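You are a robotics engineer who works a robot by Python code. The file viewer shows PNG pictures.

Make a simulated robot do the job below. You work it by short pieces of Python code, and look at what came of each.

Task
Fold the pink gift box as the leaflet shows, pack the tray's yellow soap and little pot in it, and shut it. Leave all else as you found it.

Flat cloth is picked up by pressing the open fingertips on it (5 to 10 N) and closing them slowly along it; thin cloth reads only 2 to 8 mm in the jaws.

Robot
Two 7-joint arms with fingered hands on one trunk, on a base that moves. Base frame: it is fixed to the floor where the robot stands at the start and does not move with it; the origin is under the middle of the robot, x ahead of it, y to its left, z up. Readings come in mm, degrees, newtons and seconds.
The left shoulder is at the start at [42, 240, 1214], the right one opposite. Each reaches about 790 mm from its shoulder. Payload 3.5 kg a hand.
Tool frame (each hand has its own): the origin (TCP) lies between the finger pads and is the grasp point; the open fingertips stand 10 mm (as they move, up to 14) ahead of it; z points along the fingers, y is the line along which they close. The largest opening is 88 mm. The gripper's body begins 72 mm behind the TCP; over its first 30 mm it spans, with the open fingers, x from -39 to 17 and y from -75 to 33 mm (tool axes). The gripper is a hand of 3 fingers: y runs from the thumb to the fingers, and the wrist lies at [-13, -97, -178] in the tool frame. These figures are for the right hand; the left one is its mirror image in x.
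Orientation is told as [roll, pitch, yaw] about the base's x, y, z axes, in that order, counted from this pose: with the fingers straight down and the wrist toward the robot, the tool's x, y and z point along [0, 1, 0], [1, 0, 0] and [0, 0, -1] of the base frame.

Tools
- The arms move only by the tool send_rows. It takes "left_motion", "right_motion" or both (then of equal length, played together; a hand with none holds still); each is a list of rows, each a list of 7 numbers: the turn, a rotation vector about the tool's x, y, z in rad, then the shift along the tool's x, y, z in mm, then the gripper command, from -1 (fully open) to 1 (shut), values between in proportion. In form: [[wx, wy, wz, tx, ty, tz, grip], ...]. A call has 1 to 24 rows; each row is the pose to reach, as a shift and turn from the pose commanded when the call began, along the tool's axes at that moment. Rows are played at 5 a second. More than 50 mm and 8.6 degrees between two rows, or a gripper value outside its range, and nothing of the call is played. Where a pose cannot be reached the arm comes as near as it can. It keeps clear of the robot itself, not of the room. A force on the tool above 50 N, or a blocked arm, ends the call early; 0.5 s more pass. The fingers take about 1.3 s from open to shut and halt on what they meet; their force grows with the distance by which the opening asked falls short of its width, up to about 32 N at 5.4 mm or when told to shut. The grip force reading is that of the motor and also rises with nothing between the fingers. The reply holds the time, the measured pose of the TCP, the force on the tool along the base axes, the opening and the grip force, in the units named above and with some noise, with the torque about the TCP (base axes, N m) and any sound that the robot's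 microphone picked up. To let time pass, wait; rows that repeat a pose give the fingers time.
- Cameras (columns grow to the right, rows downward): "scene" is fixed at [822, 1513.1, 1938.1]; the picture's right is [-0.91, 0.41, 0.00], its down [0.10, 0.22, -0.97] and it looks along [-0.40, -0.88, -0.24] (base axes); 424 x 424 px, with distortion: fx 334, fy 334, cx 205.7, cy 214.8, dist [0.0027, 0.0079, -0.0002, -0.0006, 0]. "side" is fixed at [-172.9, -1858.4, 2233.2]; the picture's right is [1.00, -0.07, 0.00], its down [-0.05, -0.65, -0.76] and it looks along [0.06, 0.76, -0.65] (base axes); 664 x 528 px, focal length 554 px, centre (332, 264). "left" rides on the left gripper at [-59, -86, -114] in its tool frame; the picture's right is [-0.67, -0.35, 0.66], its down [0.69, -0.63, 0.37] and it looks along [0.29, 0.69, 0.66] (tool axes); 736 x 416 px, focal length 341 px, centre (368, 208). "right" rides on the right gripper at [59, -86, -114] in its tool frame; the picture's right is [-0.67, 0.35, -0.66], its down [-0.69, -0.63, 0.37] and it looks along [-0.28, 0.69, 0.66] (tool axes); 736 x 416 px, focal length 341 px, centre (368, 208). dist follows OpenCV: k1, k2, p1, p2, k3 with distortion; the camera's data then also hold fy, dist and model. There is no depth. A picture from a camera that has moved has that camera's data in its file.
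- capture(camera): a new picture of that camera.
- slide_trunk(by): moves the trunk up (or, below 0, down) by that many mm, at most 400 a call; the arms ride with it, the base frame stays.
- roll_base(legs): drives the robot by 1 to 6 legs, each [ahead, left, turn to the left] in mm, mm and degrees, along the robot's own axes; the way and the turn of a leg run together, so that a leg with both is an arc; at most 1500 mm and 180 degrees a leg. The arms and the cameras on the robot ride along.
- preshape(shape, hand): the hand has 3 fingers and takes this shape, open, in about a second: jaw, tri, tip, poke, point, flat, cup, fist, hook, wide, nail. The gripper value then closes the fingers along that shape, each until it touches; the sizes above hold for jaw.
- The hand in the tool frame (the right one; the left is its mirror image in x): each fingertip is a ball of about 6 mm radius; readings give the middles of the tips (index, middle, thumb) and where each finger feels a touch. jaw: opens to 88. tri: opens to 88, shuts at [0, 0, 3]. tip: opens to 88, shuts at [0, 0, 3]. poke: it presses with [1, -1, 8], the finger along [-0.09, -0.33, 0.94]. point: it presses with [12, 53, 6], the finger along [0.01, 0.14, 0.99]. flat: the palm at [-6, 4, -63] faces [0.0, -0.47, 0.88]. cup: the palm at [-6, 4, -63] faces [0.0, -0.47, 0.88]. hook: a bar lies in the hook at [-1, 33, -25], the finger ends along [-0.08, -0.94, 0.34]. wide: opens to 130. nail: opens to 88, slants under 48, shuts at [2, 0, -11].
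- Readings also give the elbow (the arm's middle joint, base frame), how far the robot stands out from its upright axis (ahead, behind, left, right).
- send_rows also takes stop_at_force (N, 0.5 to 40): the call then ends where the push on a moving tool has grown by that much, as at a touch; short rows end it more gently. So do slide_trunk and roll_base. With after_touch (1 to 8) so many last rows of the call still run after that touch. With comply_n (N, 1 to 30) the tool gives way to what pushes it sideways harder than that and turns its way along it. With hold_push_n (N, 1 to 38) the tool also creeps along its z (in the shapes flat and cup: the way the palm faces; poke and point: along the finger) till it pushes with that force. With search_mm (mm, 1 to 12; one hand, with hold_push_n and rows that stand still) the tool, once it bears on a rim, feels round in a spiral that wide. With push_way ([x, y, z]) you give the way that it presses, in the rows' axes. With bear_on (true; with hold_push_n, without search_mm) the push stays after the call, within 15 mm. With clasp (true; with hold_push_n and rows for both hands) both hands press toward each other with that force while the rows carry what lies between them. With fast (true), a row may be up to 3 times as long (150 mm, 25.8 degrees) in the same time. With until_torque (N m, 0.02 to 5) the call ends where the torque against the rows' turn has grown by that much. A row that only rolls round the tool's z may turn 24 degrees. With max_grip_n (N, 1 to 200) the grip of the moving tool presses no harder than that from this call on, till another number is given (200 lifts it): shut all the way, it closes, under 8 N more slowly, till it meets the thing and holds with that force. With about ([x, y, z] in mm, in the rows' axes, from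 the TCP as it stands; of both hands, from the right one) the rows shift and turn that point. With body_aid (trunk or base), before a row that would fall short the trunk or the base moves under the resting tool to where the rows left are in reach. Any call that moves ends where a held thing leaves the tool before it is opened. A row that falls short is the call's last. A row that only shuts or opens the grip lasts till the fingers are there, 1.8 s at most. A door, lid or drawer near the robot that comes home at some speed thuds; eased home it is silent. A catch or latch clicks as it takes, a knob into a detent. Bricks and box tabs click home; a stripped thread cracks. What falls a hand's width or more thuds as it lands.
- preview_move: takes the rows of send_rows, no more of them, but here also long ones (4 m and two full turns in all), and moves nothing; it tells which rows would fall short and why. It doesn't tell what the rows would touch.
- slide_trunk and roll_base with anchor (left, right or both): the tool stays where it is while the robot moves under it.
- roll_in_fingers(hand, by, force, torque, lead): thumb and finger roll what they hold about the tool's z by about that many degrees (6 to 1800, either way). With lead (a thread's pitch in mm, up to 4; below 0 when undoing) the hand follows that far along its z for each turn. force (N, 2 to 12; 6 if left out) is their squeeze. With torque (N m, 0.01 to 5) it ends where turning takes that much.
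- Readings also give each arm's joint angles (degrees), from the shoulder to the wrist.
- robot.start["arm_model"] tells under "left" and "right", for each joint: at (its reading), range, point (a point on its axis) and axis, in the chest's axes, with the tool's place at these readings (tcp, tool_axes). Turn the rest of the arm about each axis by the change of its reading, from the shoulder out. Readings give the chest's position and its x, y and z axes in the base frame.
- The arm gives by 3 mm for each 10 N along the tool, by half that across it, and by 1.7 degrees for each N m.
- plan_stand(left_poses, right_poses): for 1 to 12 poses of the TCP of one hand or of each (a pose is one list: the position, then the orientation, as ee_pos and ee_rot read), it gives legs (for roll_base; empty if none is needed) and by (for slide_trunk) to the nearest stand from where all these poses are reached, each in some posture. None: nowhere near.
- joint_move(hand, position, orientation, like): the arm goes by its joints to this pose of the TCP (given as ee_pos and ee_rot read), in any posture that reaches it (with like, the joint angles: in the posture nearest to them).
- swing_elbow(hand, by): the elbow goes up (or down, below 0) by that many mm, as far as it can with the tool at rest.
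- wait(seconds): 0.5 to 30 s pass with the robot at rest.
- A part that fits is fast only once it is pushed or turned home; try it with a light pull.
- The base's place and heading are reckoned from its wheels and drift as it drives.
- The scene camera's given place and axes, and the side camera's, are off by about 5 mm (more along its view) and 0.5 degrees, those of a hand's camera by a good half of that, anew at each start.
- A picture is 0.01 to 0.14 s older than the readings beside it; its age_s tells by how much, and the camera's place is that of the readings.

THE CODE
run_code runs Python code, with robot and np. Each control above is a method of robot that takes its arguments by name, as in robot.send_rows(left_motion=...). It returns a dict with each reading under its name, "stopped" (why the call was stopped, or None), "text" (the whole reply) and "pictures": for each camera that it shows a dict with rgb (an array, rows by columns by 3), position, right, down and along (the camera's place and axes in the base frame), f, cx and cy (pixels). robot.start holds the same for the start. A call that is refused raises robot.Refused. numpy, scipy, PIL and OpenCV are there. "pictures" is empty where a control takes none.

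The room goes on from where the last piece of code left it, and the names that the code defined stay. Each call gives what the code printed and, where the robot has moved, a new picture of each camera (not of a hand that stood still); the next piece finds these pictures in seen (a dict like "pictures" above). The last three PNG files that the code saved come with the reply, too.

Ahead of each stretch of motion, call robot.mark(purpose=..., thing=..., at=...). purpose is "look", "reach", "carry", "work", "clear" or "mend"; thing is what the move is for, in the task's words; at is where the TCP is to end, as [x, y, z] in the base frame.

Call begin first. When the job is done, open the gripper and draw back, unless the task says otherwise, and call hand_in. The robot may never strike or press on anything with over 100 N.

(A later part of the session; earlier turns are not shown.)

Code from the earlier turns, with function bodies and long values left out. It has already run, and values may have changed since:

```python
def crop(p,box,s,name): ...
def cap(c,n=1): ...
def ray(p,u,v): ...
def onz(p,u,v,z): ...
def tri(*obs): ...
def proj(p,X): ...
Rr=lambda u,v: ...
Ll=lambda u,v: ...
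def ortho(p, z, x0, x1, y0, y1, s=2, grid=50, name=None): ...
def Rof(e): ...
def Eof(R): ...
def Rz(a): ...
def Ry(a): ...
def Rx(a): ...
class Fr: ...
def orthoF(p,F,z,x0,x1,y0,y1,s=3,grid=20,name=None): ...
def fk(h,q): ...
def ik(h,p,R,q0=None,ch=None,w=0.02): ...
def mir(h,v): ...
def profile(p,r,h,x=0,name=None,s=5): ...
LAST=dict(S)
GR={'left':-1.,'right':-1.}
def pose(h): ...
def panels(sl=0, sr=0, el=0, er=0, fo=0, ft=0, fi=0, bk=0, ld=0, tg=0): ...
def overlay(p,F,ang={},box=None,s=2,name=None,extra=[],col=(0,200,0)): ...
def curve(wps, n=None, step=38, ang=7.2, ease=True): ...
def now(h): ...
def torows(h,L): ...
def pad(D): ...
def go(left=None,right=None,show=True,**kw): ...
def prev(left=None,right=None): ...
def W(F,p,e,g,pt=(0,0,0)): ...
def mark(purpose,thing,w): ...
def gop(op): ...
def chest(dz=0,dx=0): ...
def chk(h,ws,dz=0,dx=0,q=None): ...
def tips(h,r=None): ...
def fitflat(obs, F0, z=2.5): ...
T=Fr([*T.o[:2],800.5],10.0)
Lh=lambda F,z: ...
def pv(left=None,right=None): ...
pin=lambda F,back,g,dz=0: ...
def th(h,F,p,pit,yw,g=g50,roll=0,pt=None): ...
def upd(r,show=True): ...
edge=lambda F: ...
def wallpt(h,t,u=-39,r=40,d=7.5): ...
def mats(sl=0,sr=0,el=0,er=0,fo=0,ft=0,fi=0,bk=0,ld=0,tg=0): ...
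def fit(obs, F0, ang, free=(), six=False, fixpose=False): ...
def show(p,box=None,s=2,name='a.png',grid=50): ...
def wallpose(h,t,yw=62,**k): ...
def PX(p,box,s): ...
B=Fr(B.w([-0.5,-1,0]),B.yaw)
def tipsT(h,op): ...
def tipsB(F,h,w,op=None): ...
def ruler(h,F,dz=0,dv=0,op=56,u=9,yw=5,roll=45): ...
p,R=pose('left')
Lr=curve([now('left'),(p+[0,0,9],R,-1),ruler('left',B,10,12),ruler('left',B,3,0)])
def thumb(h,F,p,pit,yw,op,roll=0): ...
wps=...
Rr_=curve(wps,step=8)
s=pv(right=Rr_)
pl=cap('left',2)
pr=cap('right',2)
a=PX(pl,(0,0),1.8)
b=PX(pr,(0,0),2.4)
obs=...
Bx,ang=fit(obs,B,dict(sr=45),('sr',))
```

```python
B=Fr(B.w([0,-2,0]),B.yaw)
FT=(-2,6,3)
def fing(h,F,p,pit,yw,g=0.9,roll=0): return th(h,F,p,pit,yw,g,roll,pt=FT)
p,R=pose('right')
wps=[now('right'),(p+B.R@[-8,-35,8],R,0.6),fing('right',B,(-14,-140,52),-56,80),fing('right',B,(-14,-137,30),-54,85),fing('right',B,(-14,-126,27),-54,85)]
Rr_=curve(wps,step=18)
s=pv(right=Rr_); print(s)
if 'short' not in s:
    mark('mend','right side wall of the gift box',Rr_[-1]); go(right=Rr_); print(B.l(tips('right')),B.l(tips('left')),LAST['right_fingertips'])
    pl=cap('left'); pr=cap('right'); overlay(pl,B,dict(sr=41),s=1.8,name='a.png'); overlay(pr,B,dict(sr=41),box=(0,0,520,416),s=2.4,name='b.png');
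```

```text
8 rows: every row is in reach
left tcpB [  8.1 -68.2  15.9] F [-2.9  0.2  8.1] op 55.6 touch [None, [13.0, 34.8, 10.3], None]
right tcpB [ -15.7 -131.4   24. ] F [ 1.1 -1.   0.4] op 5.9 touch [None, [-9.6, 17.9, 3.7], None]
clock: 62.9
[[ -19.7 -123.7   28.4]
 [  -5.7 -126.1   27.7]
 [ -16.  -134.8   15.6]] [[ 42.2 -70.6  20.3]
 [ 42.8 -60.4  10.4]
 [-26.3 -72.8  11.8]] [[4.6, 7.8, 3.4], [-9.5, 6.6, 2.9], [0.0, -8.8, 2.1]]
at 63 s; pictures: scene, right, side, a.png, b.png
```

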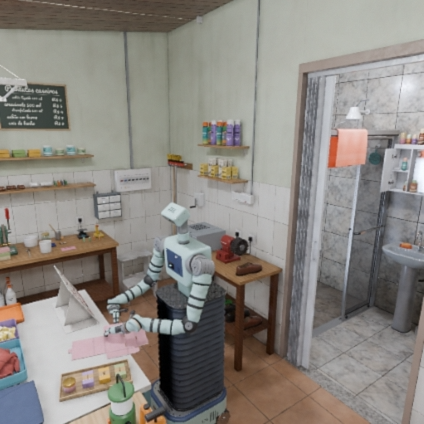

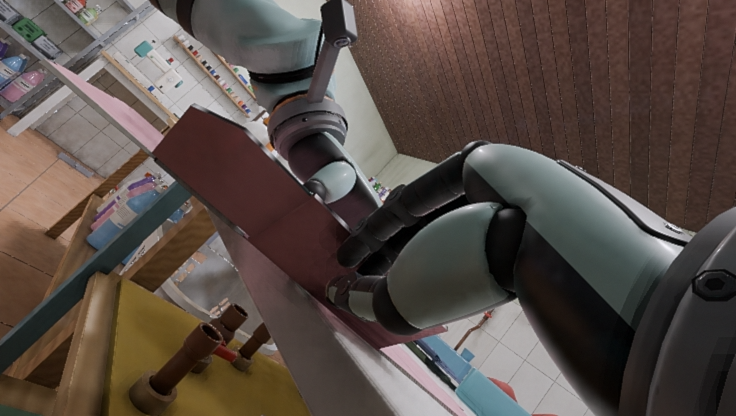

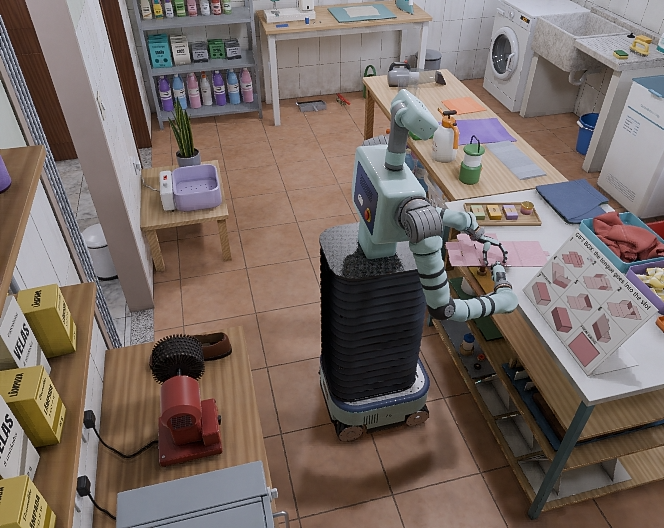

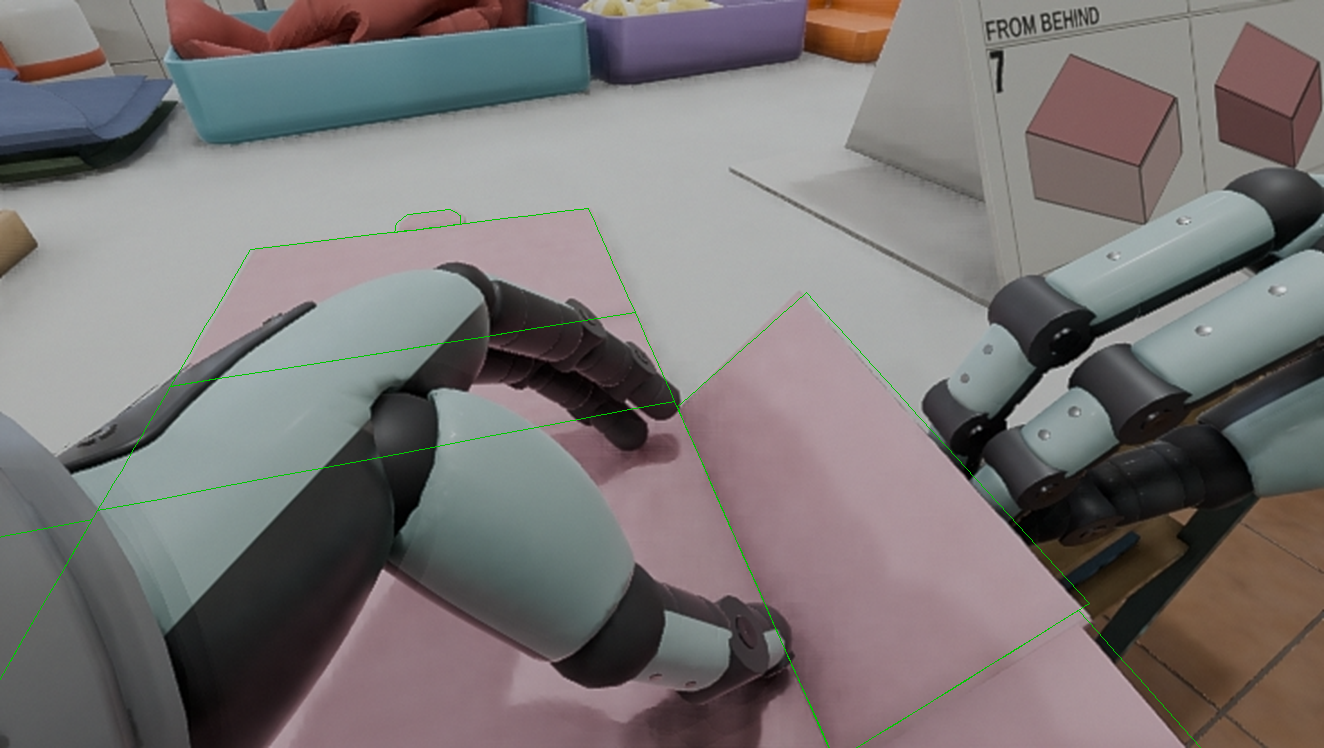

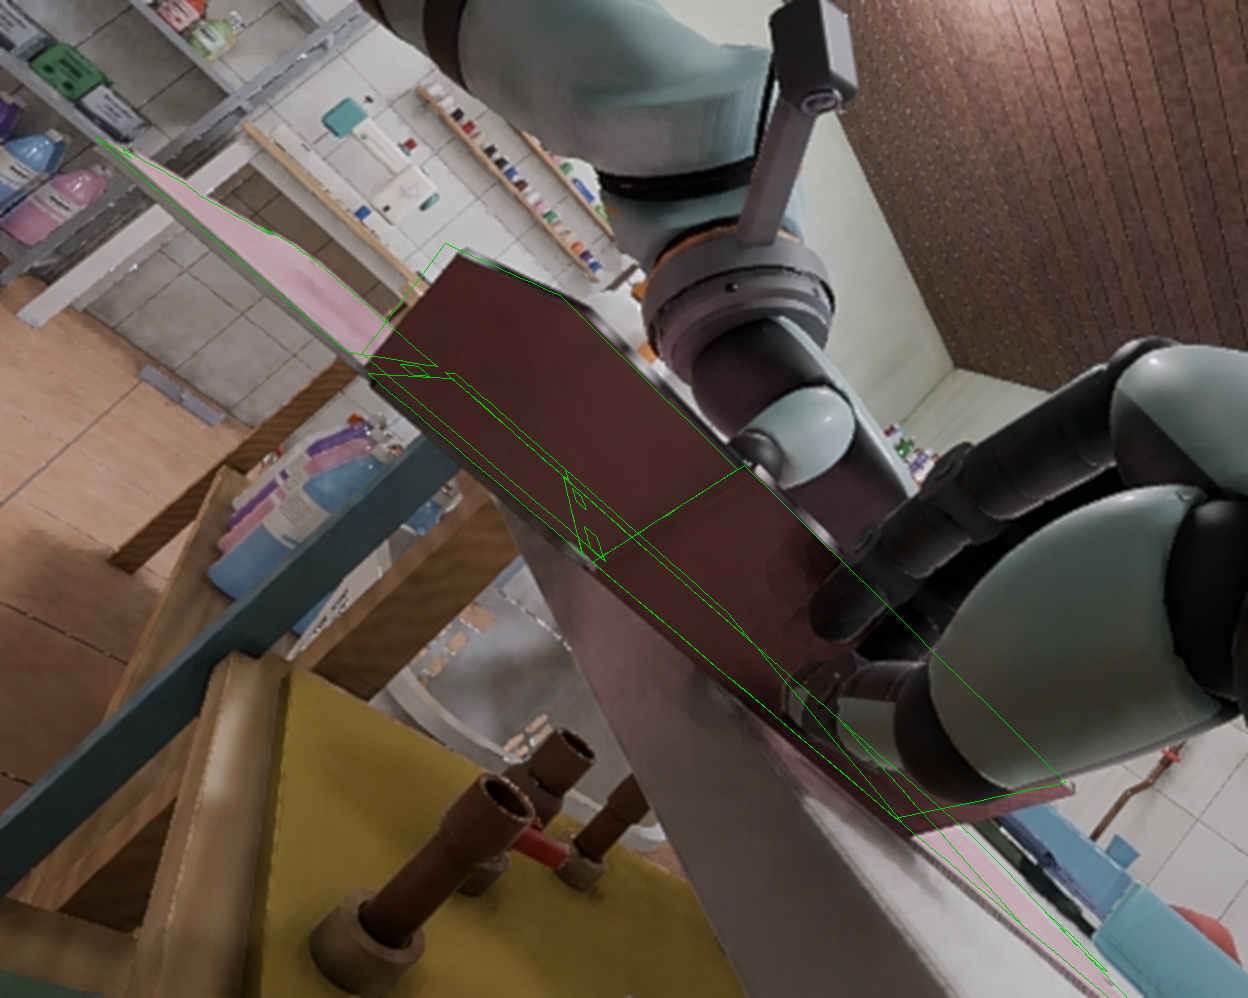

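```python
def stage(h,wps,n=None,step=6,hold=2,**kw):
    rows=curve([now(h)]+wps,n=n,step=step,ease=False); r=go(**{h:rows+[rows[-1]]*hold},**kw); print('tips',h,B.l(tips(h)).tolist().__repr__()[:0],B.l(tips(h)).round(1).tolist()); return r
mark('work','right side wall of the gift box',fing('right',B,wallpt('right',118,u=-14,r=44,d=8),-48,85))
stage('right',[fing('right',B,wallpt('right',t,u=-14,r=43,d=8.5),-52,85) for t in (56,70)],stop_at_force=6)
pl=cap('left'); overlay(pl,B,dict(sr=70),box=(300,100,736,416),s=2.6,name='a.png')
stage('right',[fing('right',B,wallpt('right',t,u=-14,r=43,d=8.5),-50,85) for t in (84,)],stop_at_force=4)
pl=cap('left'); overlay(pl,B,dict(sr=84),box=(300,100,736,416),s=2.6,name='b.png')
pr=cap('right'); overlay(pr,B,dict(sr=84),box=(0,0,520,416),s=2.4,name='c.png');
```

```text
left tcpB [ 10.9 -67.4  16.4] F [-0.3  2.3  8.7] op 57.9 touch [None, [13.0, 35.3, 9.6], [-1.6, -38.4, 9.7]]
right tcpB [ -16.9 -110.5   36.6] F [ 0.3 -2.3  1.1] op 5.4 touch [None, [-8.9, 19.7, 2.1], None]
clock: 64.8
tips right  [[-20.8, -102.6, 40.7], [-6.9, -105.0, 40.1], [-17.2, -114.2, 28.4]]
left tcpB [ 10.8 -68.4  15.4] F [2.5 3.2 6.2] op 47.4 touch [None, [10.9, 32.0, 10.2], [2.6, -29.2, 10.1]]
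right tcpB [ -16.6 -101.    40. ] F [-0.  -2.2 -1.2] op 6.2 touch [None, [-9.1, 19.7, 1.7], None]
clock: 66.1
tips right  [[-20.5, -93.0, 43.8], [-7.8, -94.6, 43.8], [-17.0, -105.1, 31.9]]
at 66 s; pictures: scene, right, left, side, a.png, b.png, c.png
```

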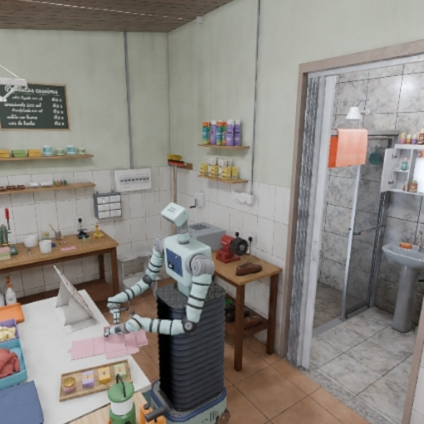

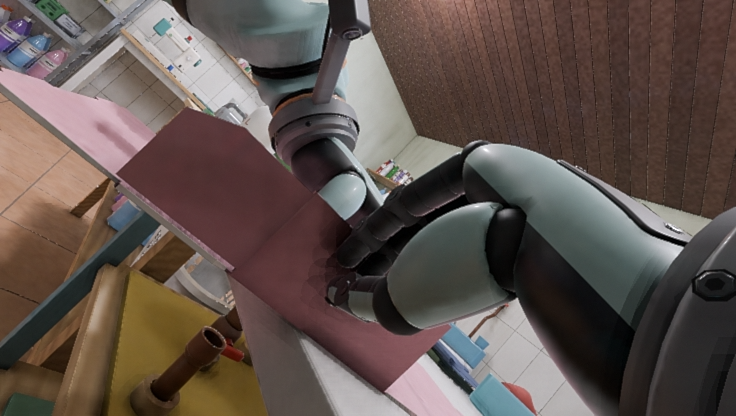

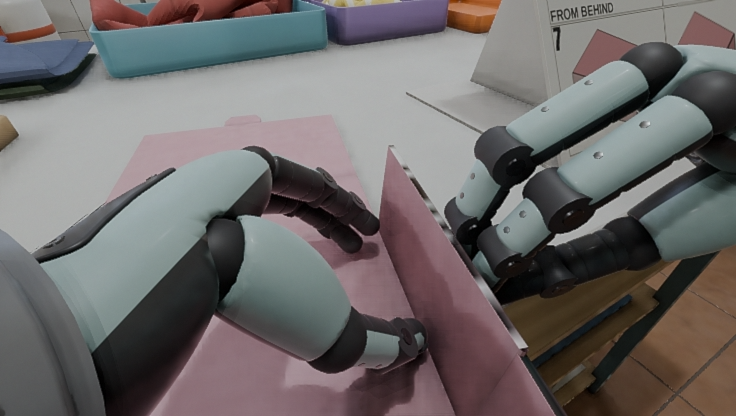

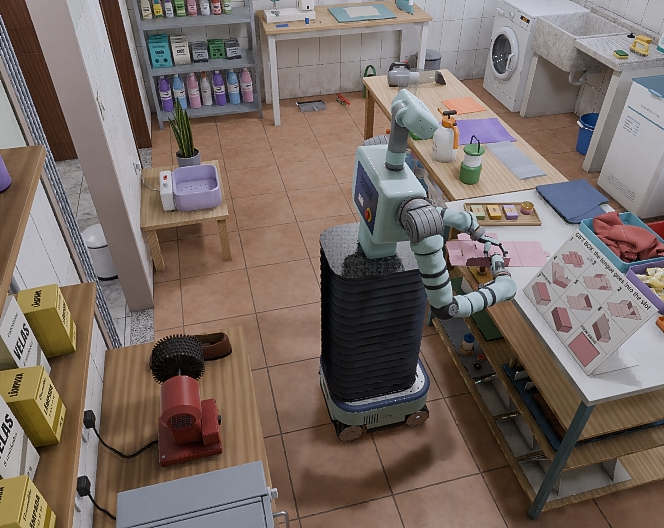

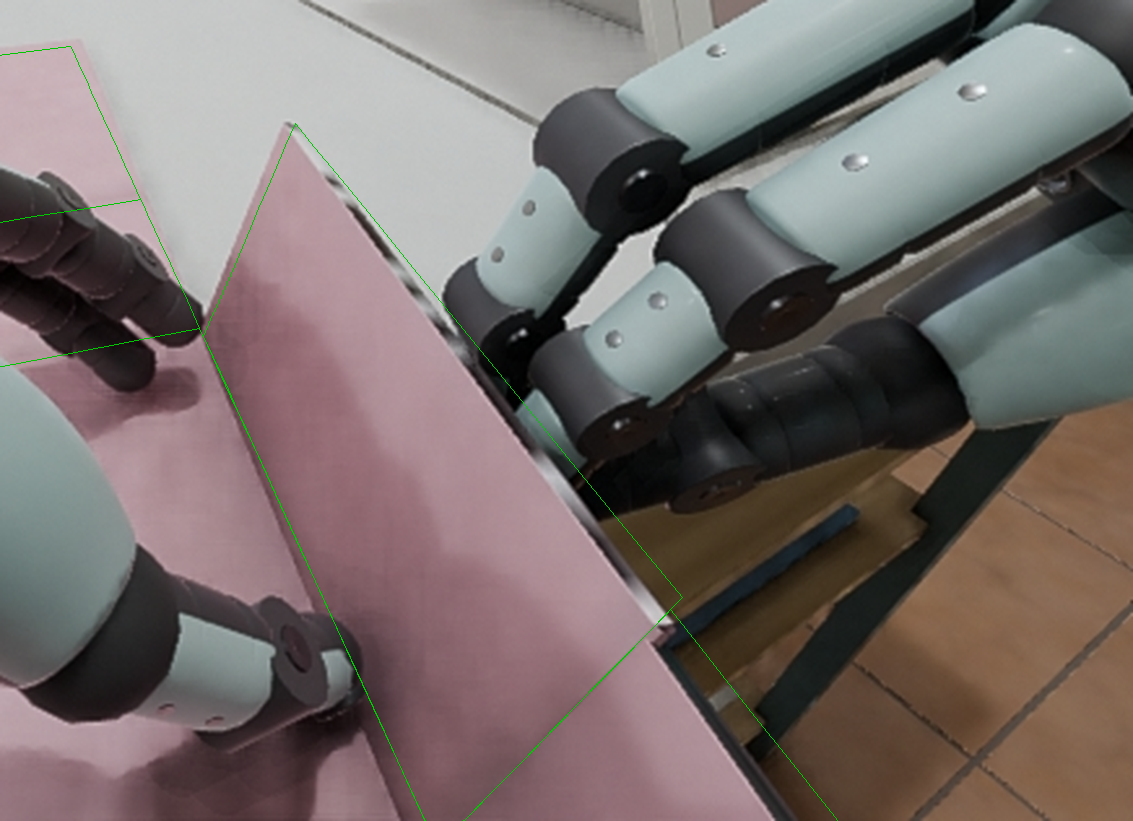

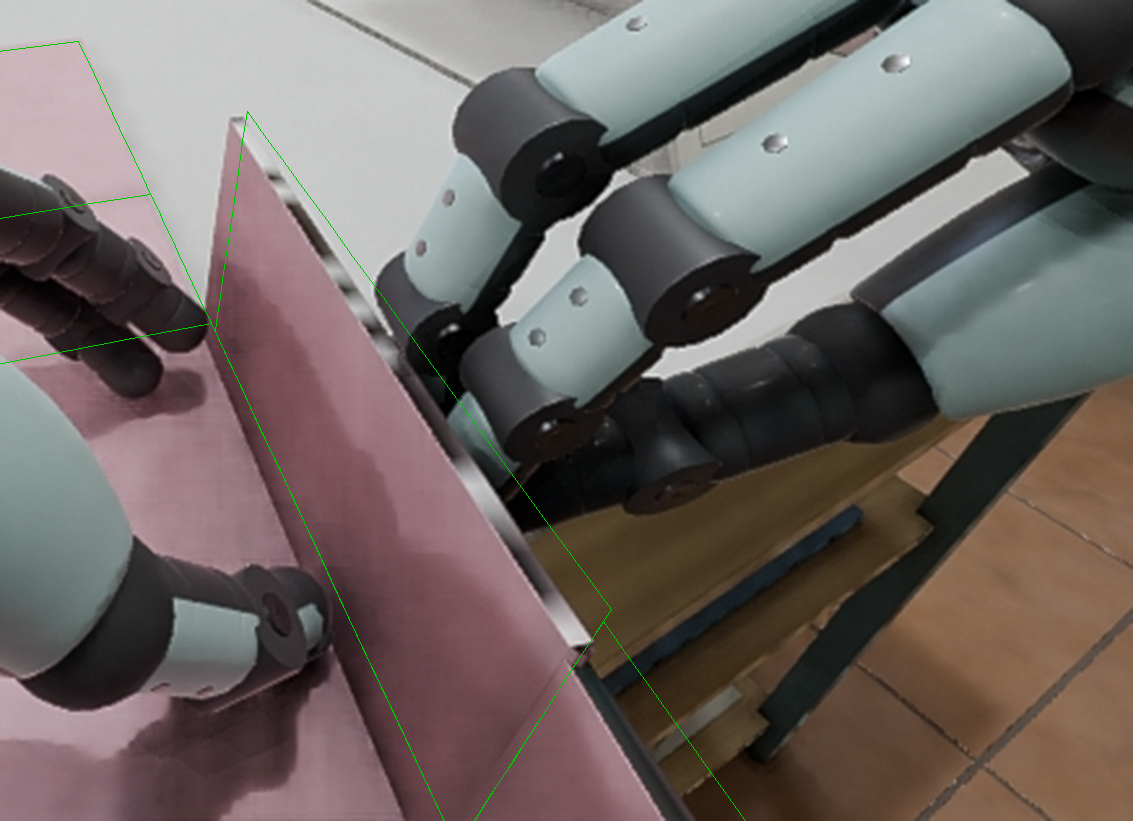

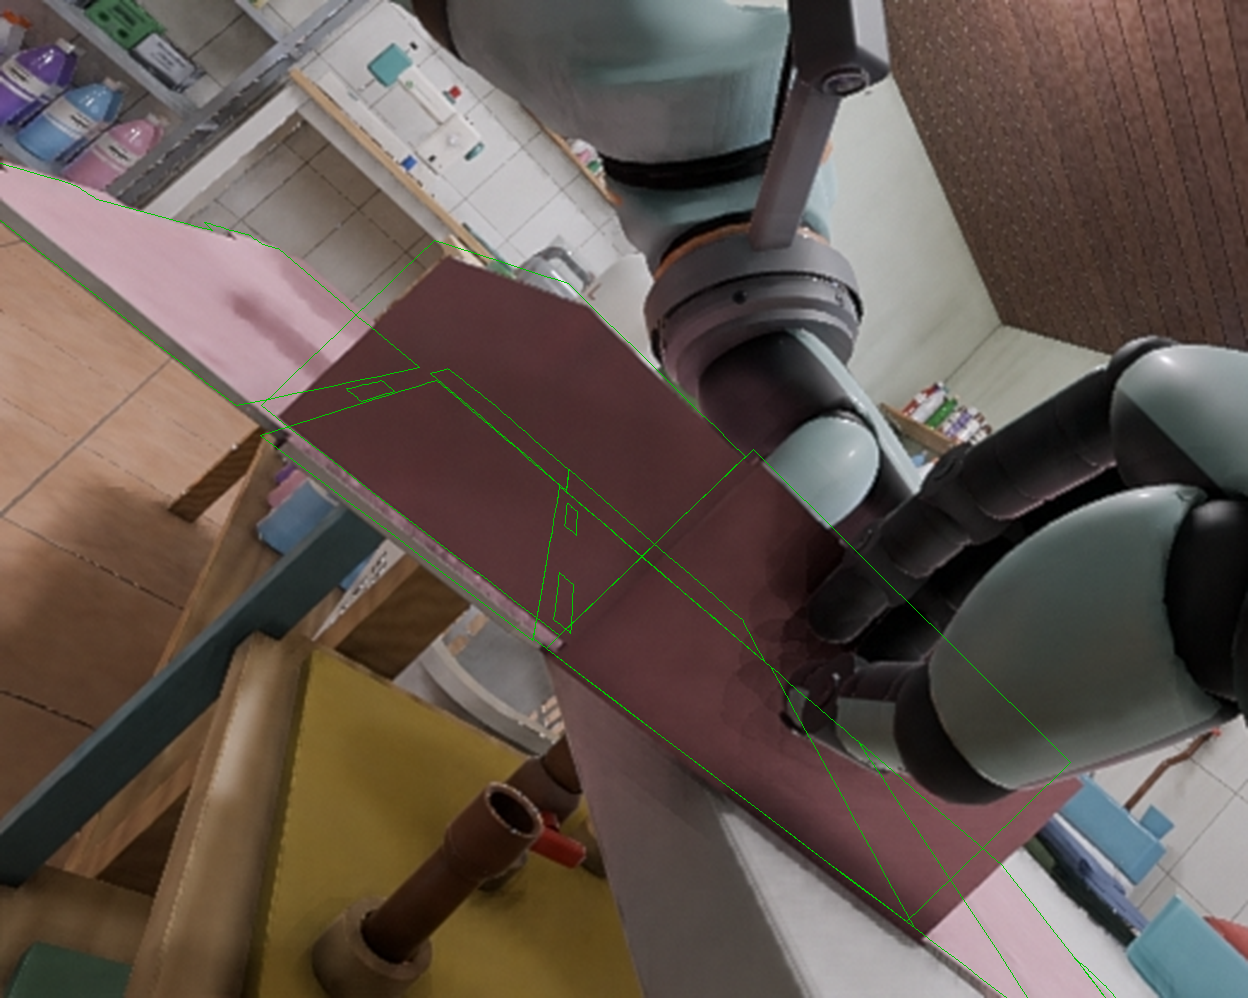

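```python
stage('right',[fing('right',B,wallpt('right',t,u=-12,r=43,d=8),pit,85) for t,pit in ((96,-44),(108,-37))],stop_at_force=4.5)
print(B.l(tips('left')))
pl=cap('left'); overlay(pl,B,dict(sr=108),box=(300,100,736,416),s=2.6,name='a.png')
pr=cap('right'); overlay(pr,B,dict(sr=108),box=(0,0,520,416),s=2.4,name='b.png');
```

```text
left tcpB [  9.1 -65.9  14.7] F [0.2 7.1 7.7] op 48.6 touch [[-6.1, 35.0, 8.7], [12.0, 32.6, 10.1], [2.8, -29.8, 8.4]]
right tcpB [-14.9 -82.8  42.7] F [-0.7 -5.   0.5] op 5.0 touch [[7.6, 7.6, 9.4], [-8.0, 17.6, 2.6], None]
clock: 67.8
tips right  [[-18.9, -74.7, 44.3], [-5.9, -76.2, 45.1], [-15.4, -88.5, 35.7]]
[[ 42.5 -67.8  17.8]
 [ 41.5 -58.5   9.5]
 [-17.9 -68.7  10.1]]
at 68 s; pictures: scene, right, side, a.png, b.png
```

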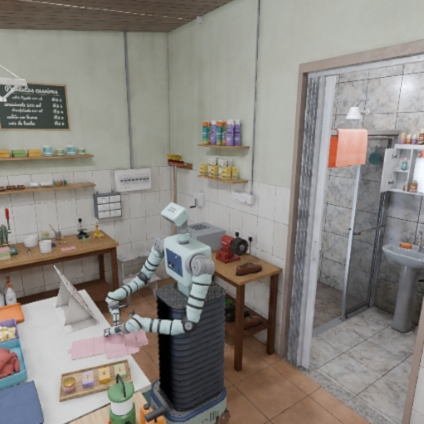

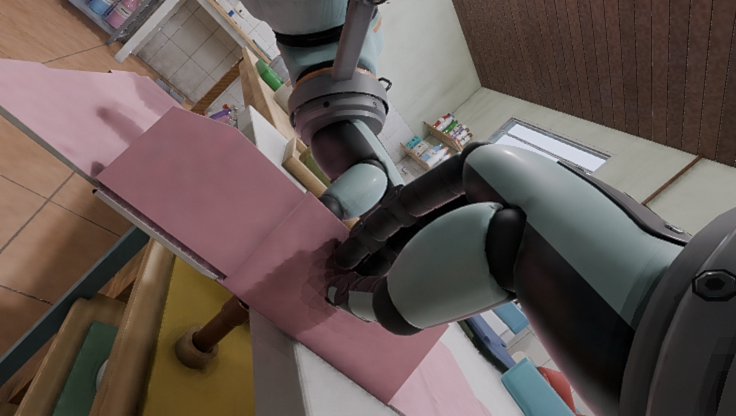

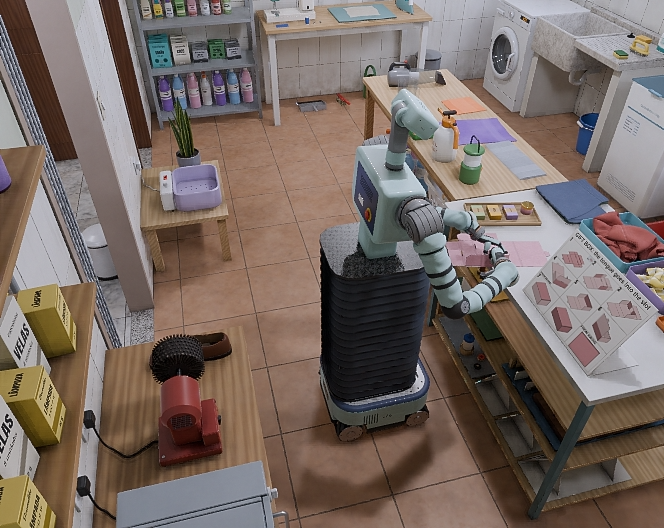

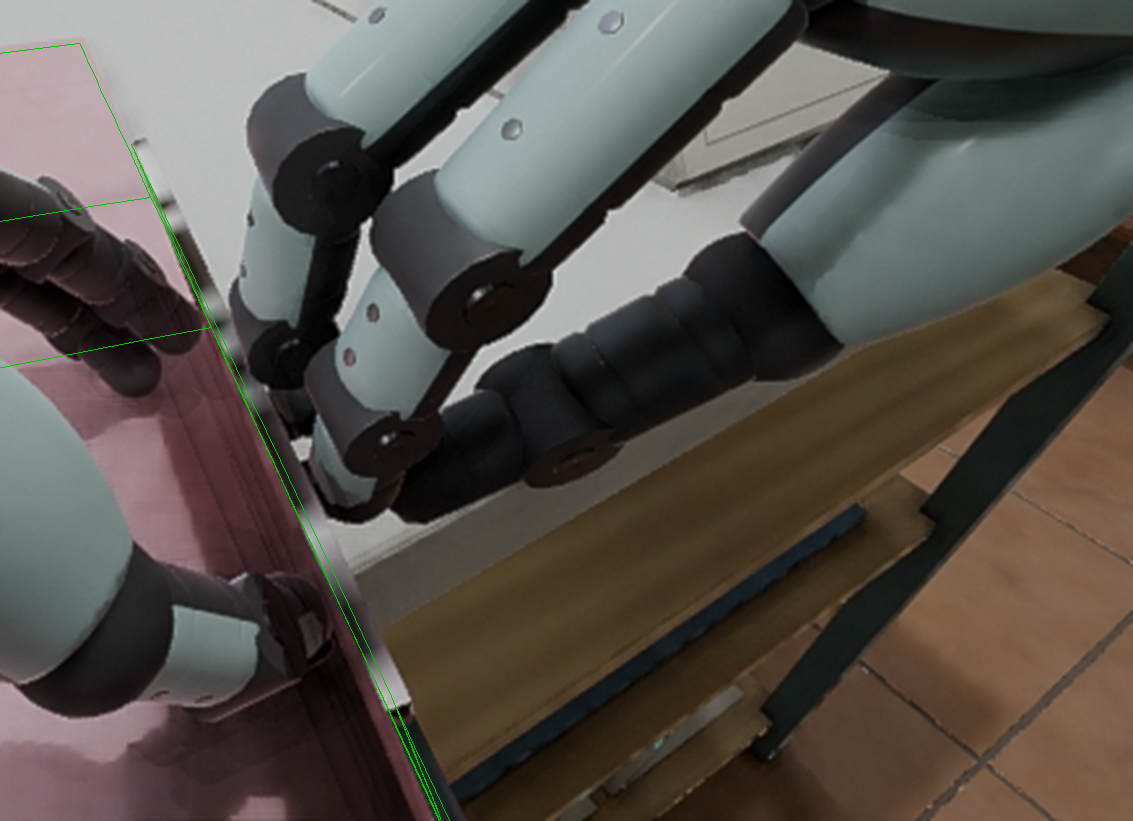

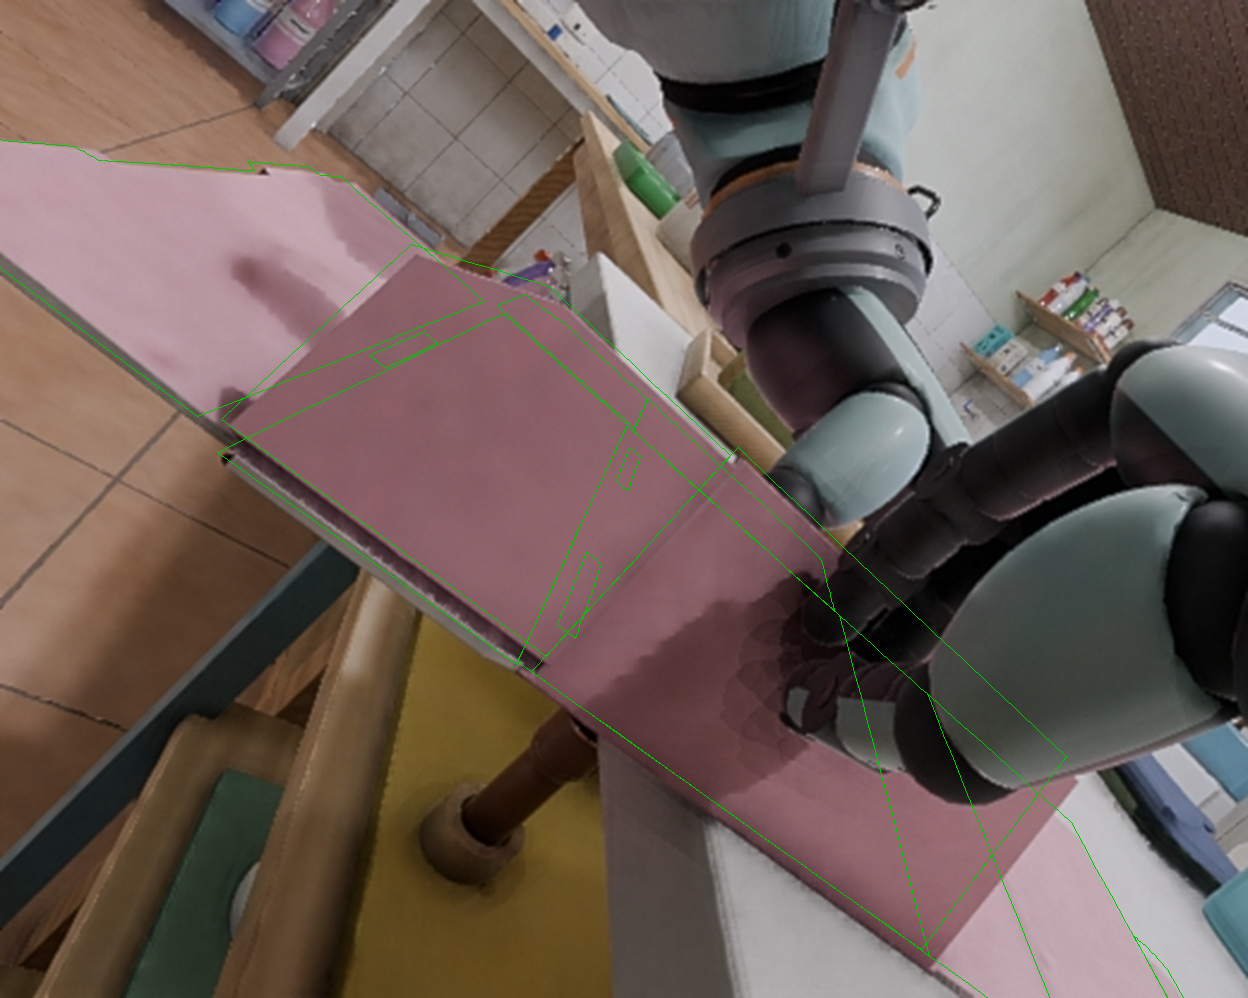

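```python
Bt=Fr(T.w([27,-10,0]),11.0)
def lerpF(F0,F1,t): return Fr(F0.o+(F1.o-F0.o)*t,F0.yaw+(F1.yaw-F0.yaw)*t)
pL,RL=pose('left'); pLb=B.l(pL); RLb=B.R.T@RL
N=9; Lr=[];Rr_=[]
for t in (1-np.cos(np.linspace(0,np.pi,N+1)[1:]))/2:
    F=lerpF(B,Bt,t)
    Lr.append((F.w(pLb+[0,0,min(1.5,6*t)]),F.R@RLb,GR['left']))
    Rr_.append(fing('right',F,wallpt('right',108+6*t,u=-12,r=43,d=8),-37+2*t,85-2*t))
s=pv(left=Lr,right=Rr_); print(s)
if 'short' not in s:
    mark('work','pink gift box',Rr_[-1]); r=go(left=Lr,right=Rr_); B=Bt
    print(B.l(tips('left')),B.l(tips('right')))
    pl=cap('left'); overlay(pl,B,dict(sr=114),s=1.8,name='a.png')
    pr=cap('right'); overlay(pr,B,dict(sr=114),box=(0,0,520,416),s=2.4,name='b.png');
```

```text
9 rows: every row is in reach
left tcpB [ 24.5 -73.8  16.6] F [-1.3  6.   5.7] op 51.8 touch [None, [13.1, 32.7, 9.8], [4.3, -33.8, 9.3]]
right tcpB [  4.8 -90.6  42.9] F [ 1.4 -2.8  2.6] op 6.1 touch [[2.2, 10.1, 10.2], [-6.0, 13.7, 7.7], None]
clock: 70.1
[[ 40.9 -68.4  20. ]
 [ 41.9 -58.6  10.2]
 [-22.5 -68.1  11.4]] [[-18.7 -67.4  45.5]
 [ -3.8 -69.4  45.8]
 [-16.  -82.9  36.2]]
at 70 s; pictures: scene, right, left, side, a.png, b.png
```

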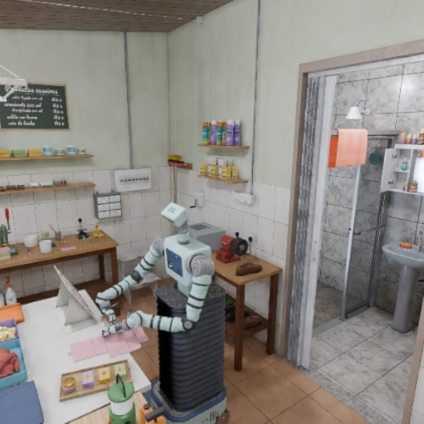

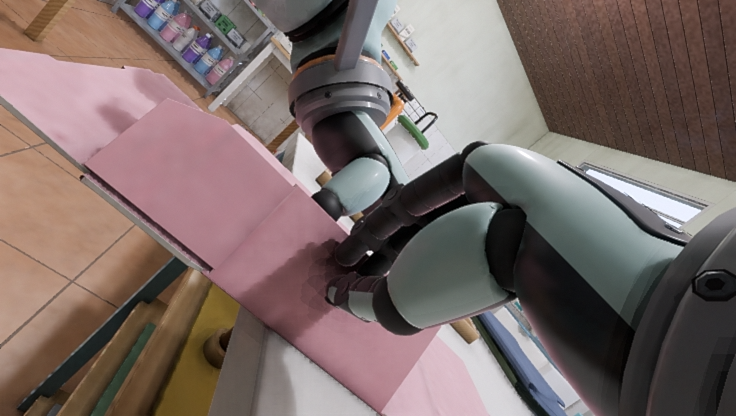

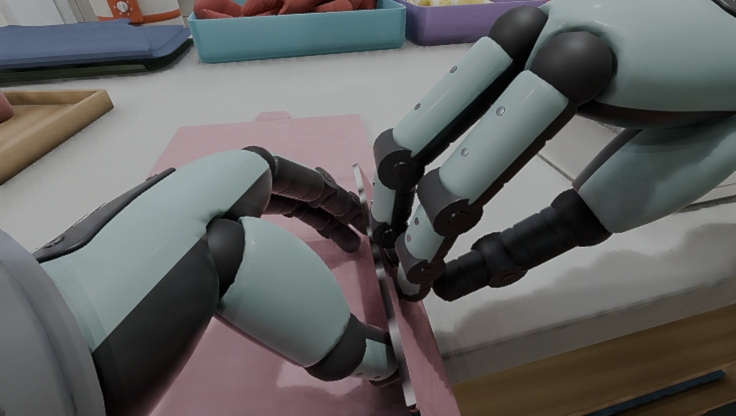

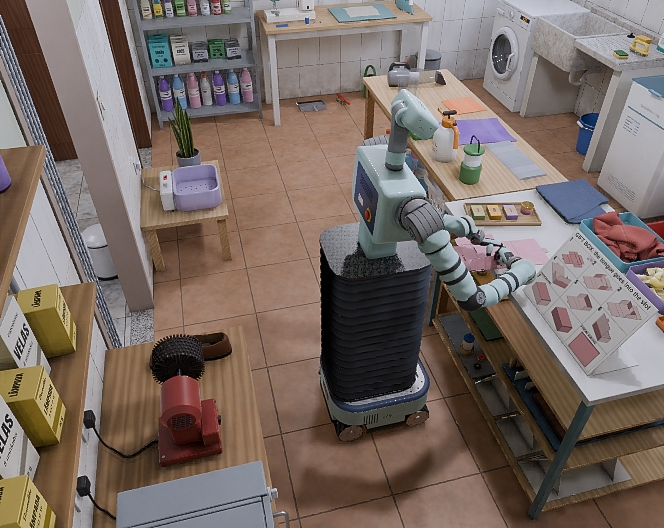

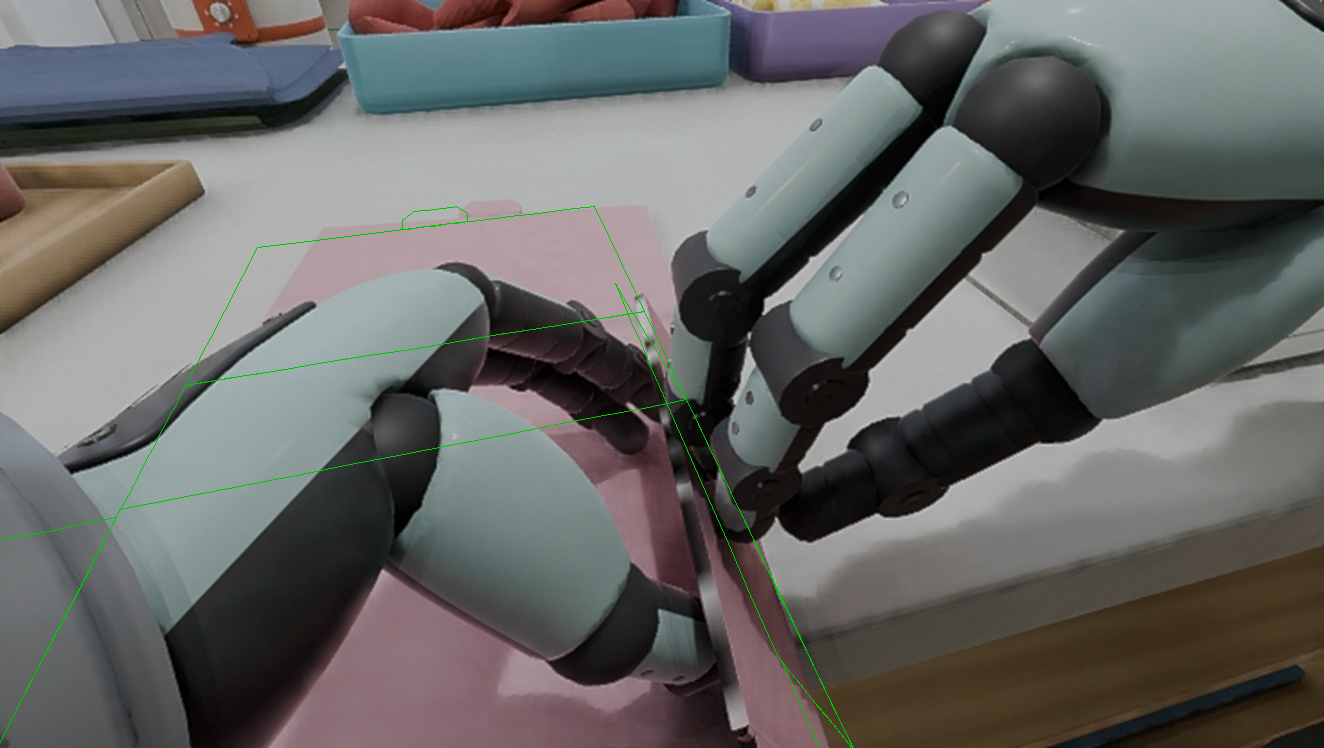

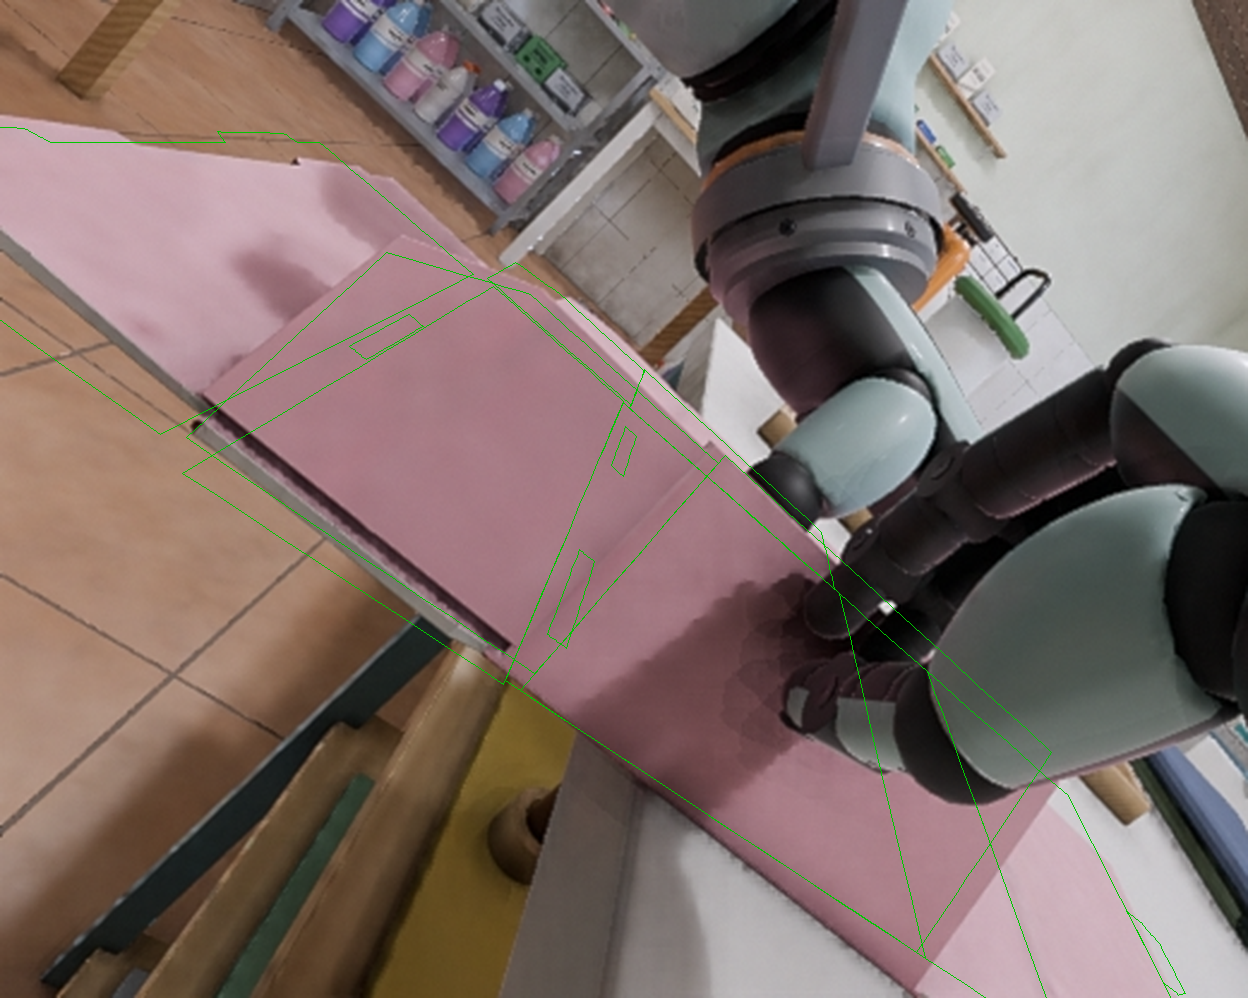

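```python
a=PX(pl,(0,0),1.8); b=PX(pr,(0,0),2.4)
obs=[a(640,297,'sr',(53.5,-135)),a(739,727,'sr',(-53,-135)),a(321,229,'ld',(220,81.5,2)),a(647,205,'ld',(220,-81.5,2)),
  b(403,237,'er',(-113,-123,0)),b(708,443,'sr',(-53,-135,0)),b(204,398,'er',(-113,-85,0)),b(513,646,'er',(-53,-85,0)),b(918,988,'sr',(53.5,-82,0)),b(1050,790,'sr',(53.5,-135,0)),b(197,425,'fo',(-110,-82.5))]
Bx,ang=fit(obs,B,dict(sr=114),('sr','er'))
print(Bx.l(tips('left')),Bx.l(tips('right')))
```

```text
T [ 30.3 -13.6   0. ] yaw 4.7 roll,pitch [ 0. -0.] {'sr': 118.5, 'er': 4.1} res [1.5 4.5 1.7 0.9 1.6 0.5 0.7 0.3 2.  5.  1.8]
[[ 44.5 -60.2  20. ]
 [ 44.5 -50.4  10.2]
 [-18.5 -66.9  11.4]] [[-14.8 -65.8  45.5]
 [  0.3 -66.1  45.8]
 [-10.4 -80.9  36.2]]
at 70 s; pictures: none, as the robot has not moved
```

```python
pL,RL=pose('left'); pR,RR=pose('right')
Lr=curve([now('left'),(pL+B.R@[-1,-1,2.5],RL,GR['left']),(pL+B.R@[-4,-1,2.5],RL,GR['left'])],n=6)
Rr_=curve([now('right'),(pR+B.R@[20,1,1],RR,GR['right'])],n=6)
mark('work','pink gift box',Rr_[-1]); go(left=Lr,right=Rr_)
pl=cap('left'); overlay(pl,B,dict(sr=118),s=1.8,name='a.png')
pr=cap('right'); overlay(pr,B,dict(sr=118),box=(0,0,520,416),s=2.4,name='b.png');
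```

```text
left tcpB [  5.1 -68.2  17.3] F [3.8 5.9 1. ] op 50.2 touch [[-8.8, 32.7, 4.2], None, [4.0, -29.6, 7.9]]
right tcpB [  6.  -76.   44.2] F [-3.6 -5.2  1.9] op 3.8 touch [[7.1, 8.0, 10.2], [-6.8, 13.7, 7.8], None]
clock: 71.6
at 72 s; pictures: scene, right, side, a.png, b.png
```

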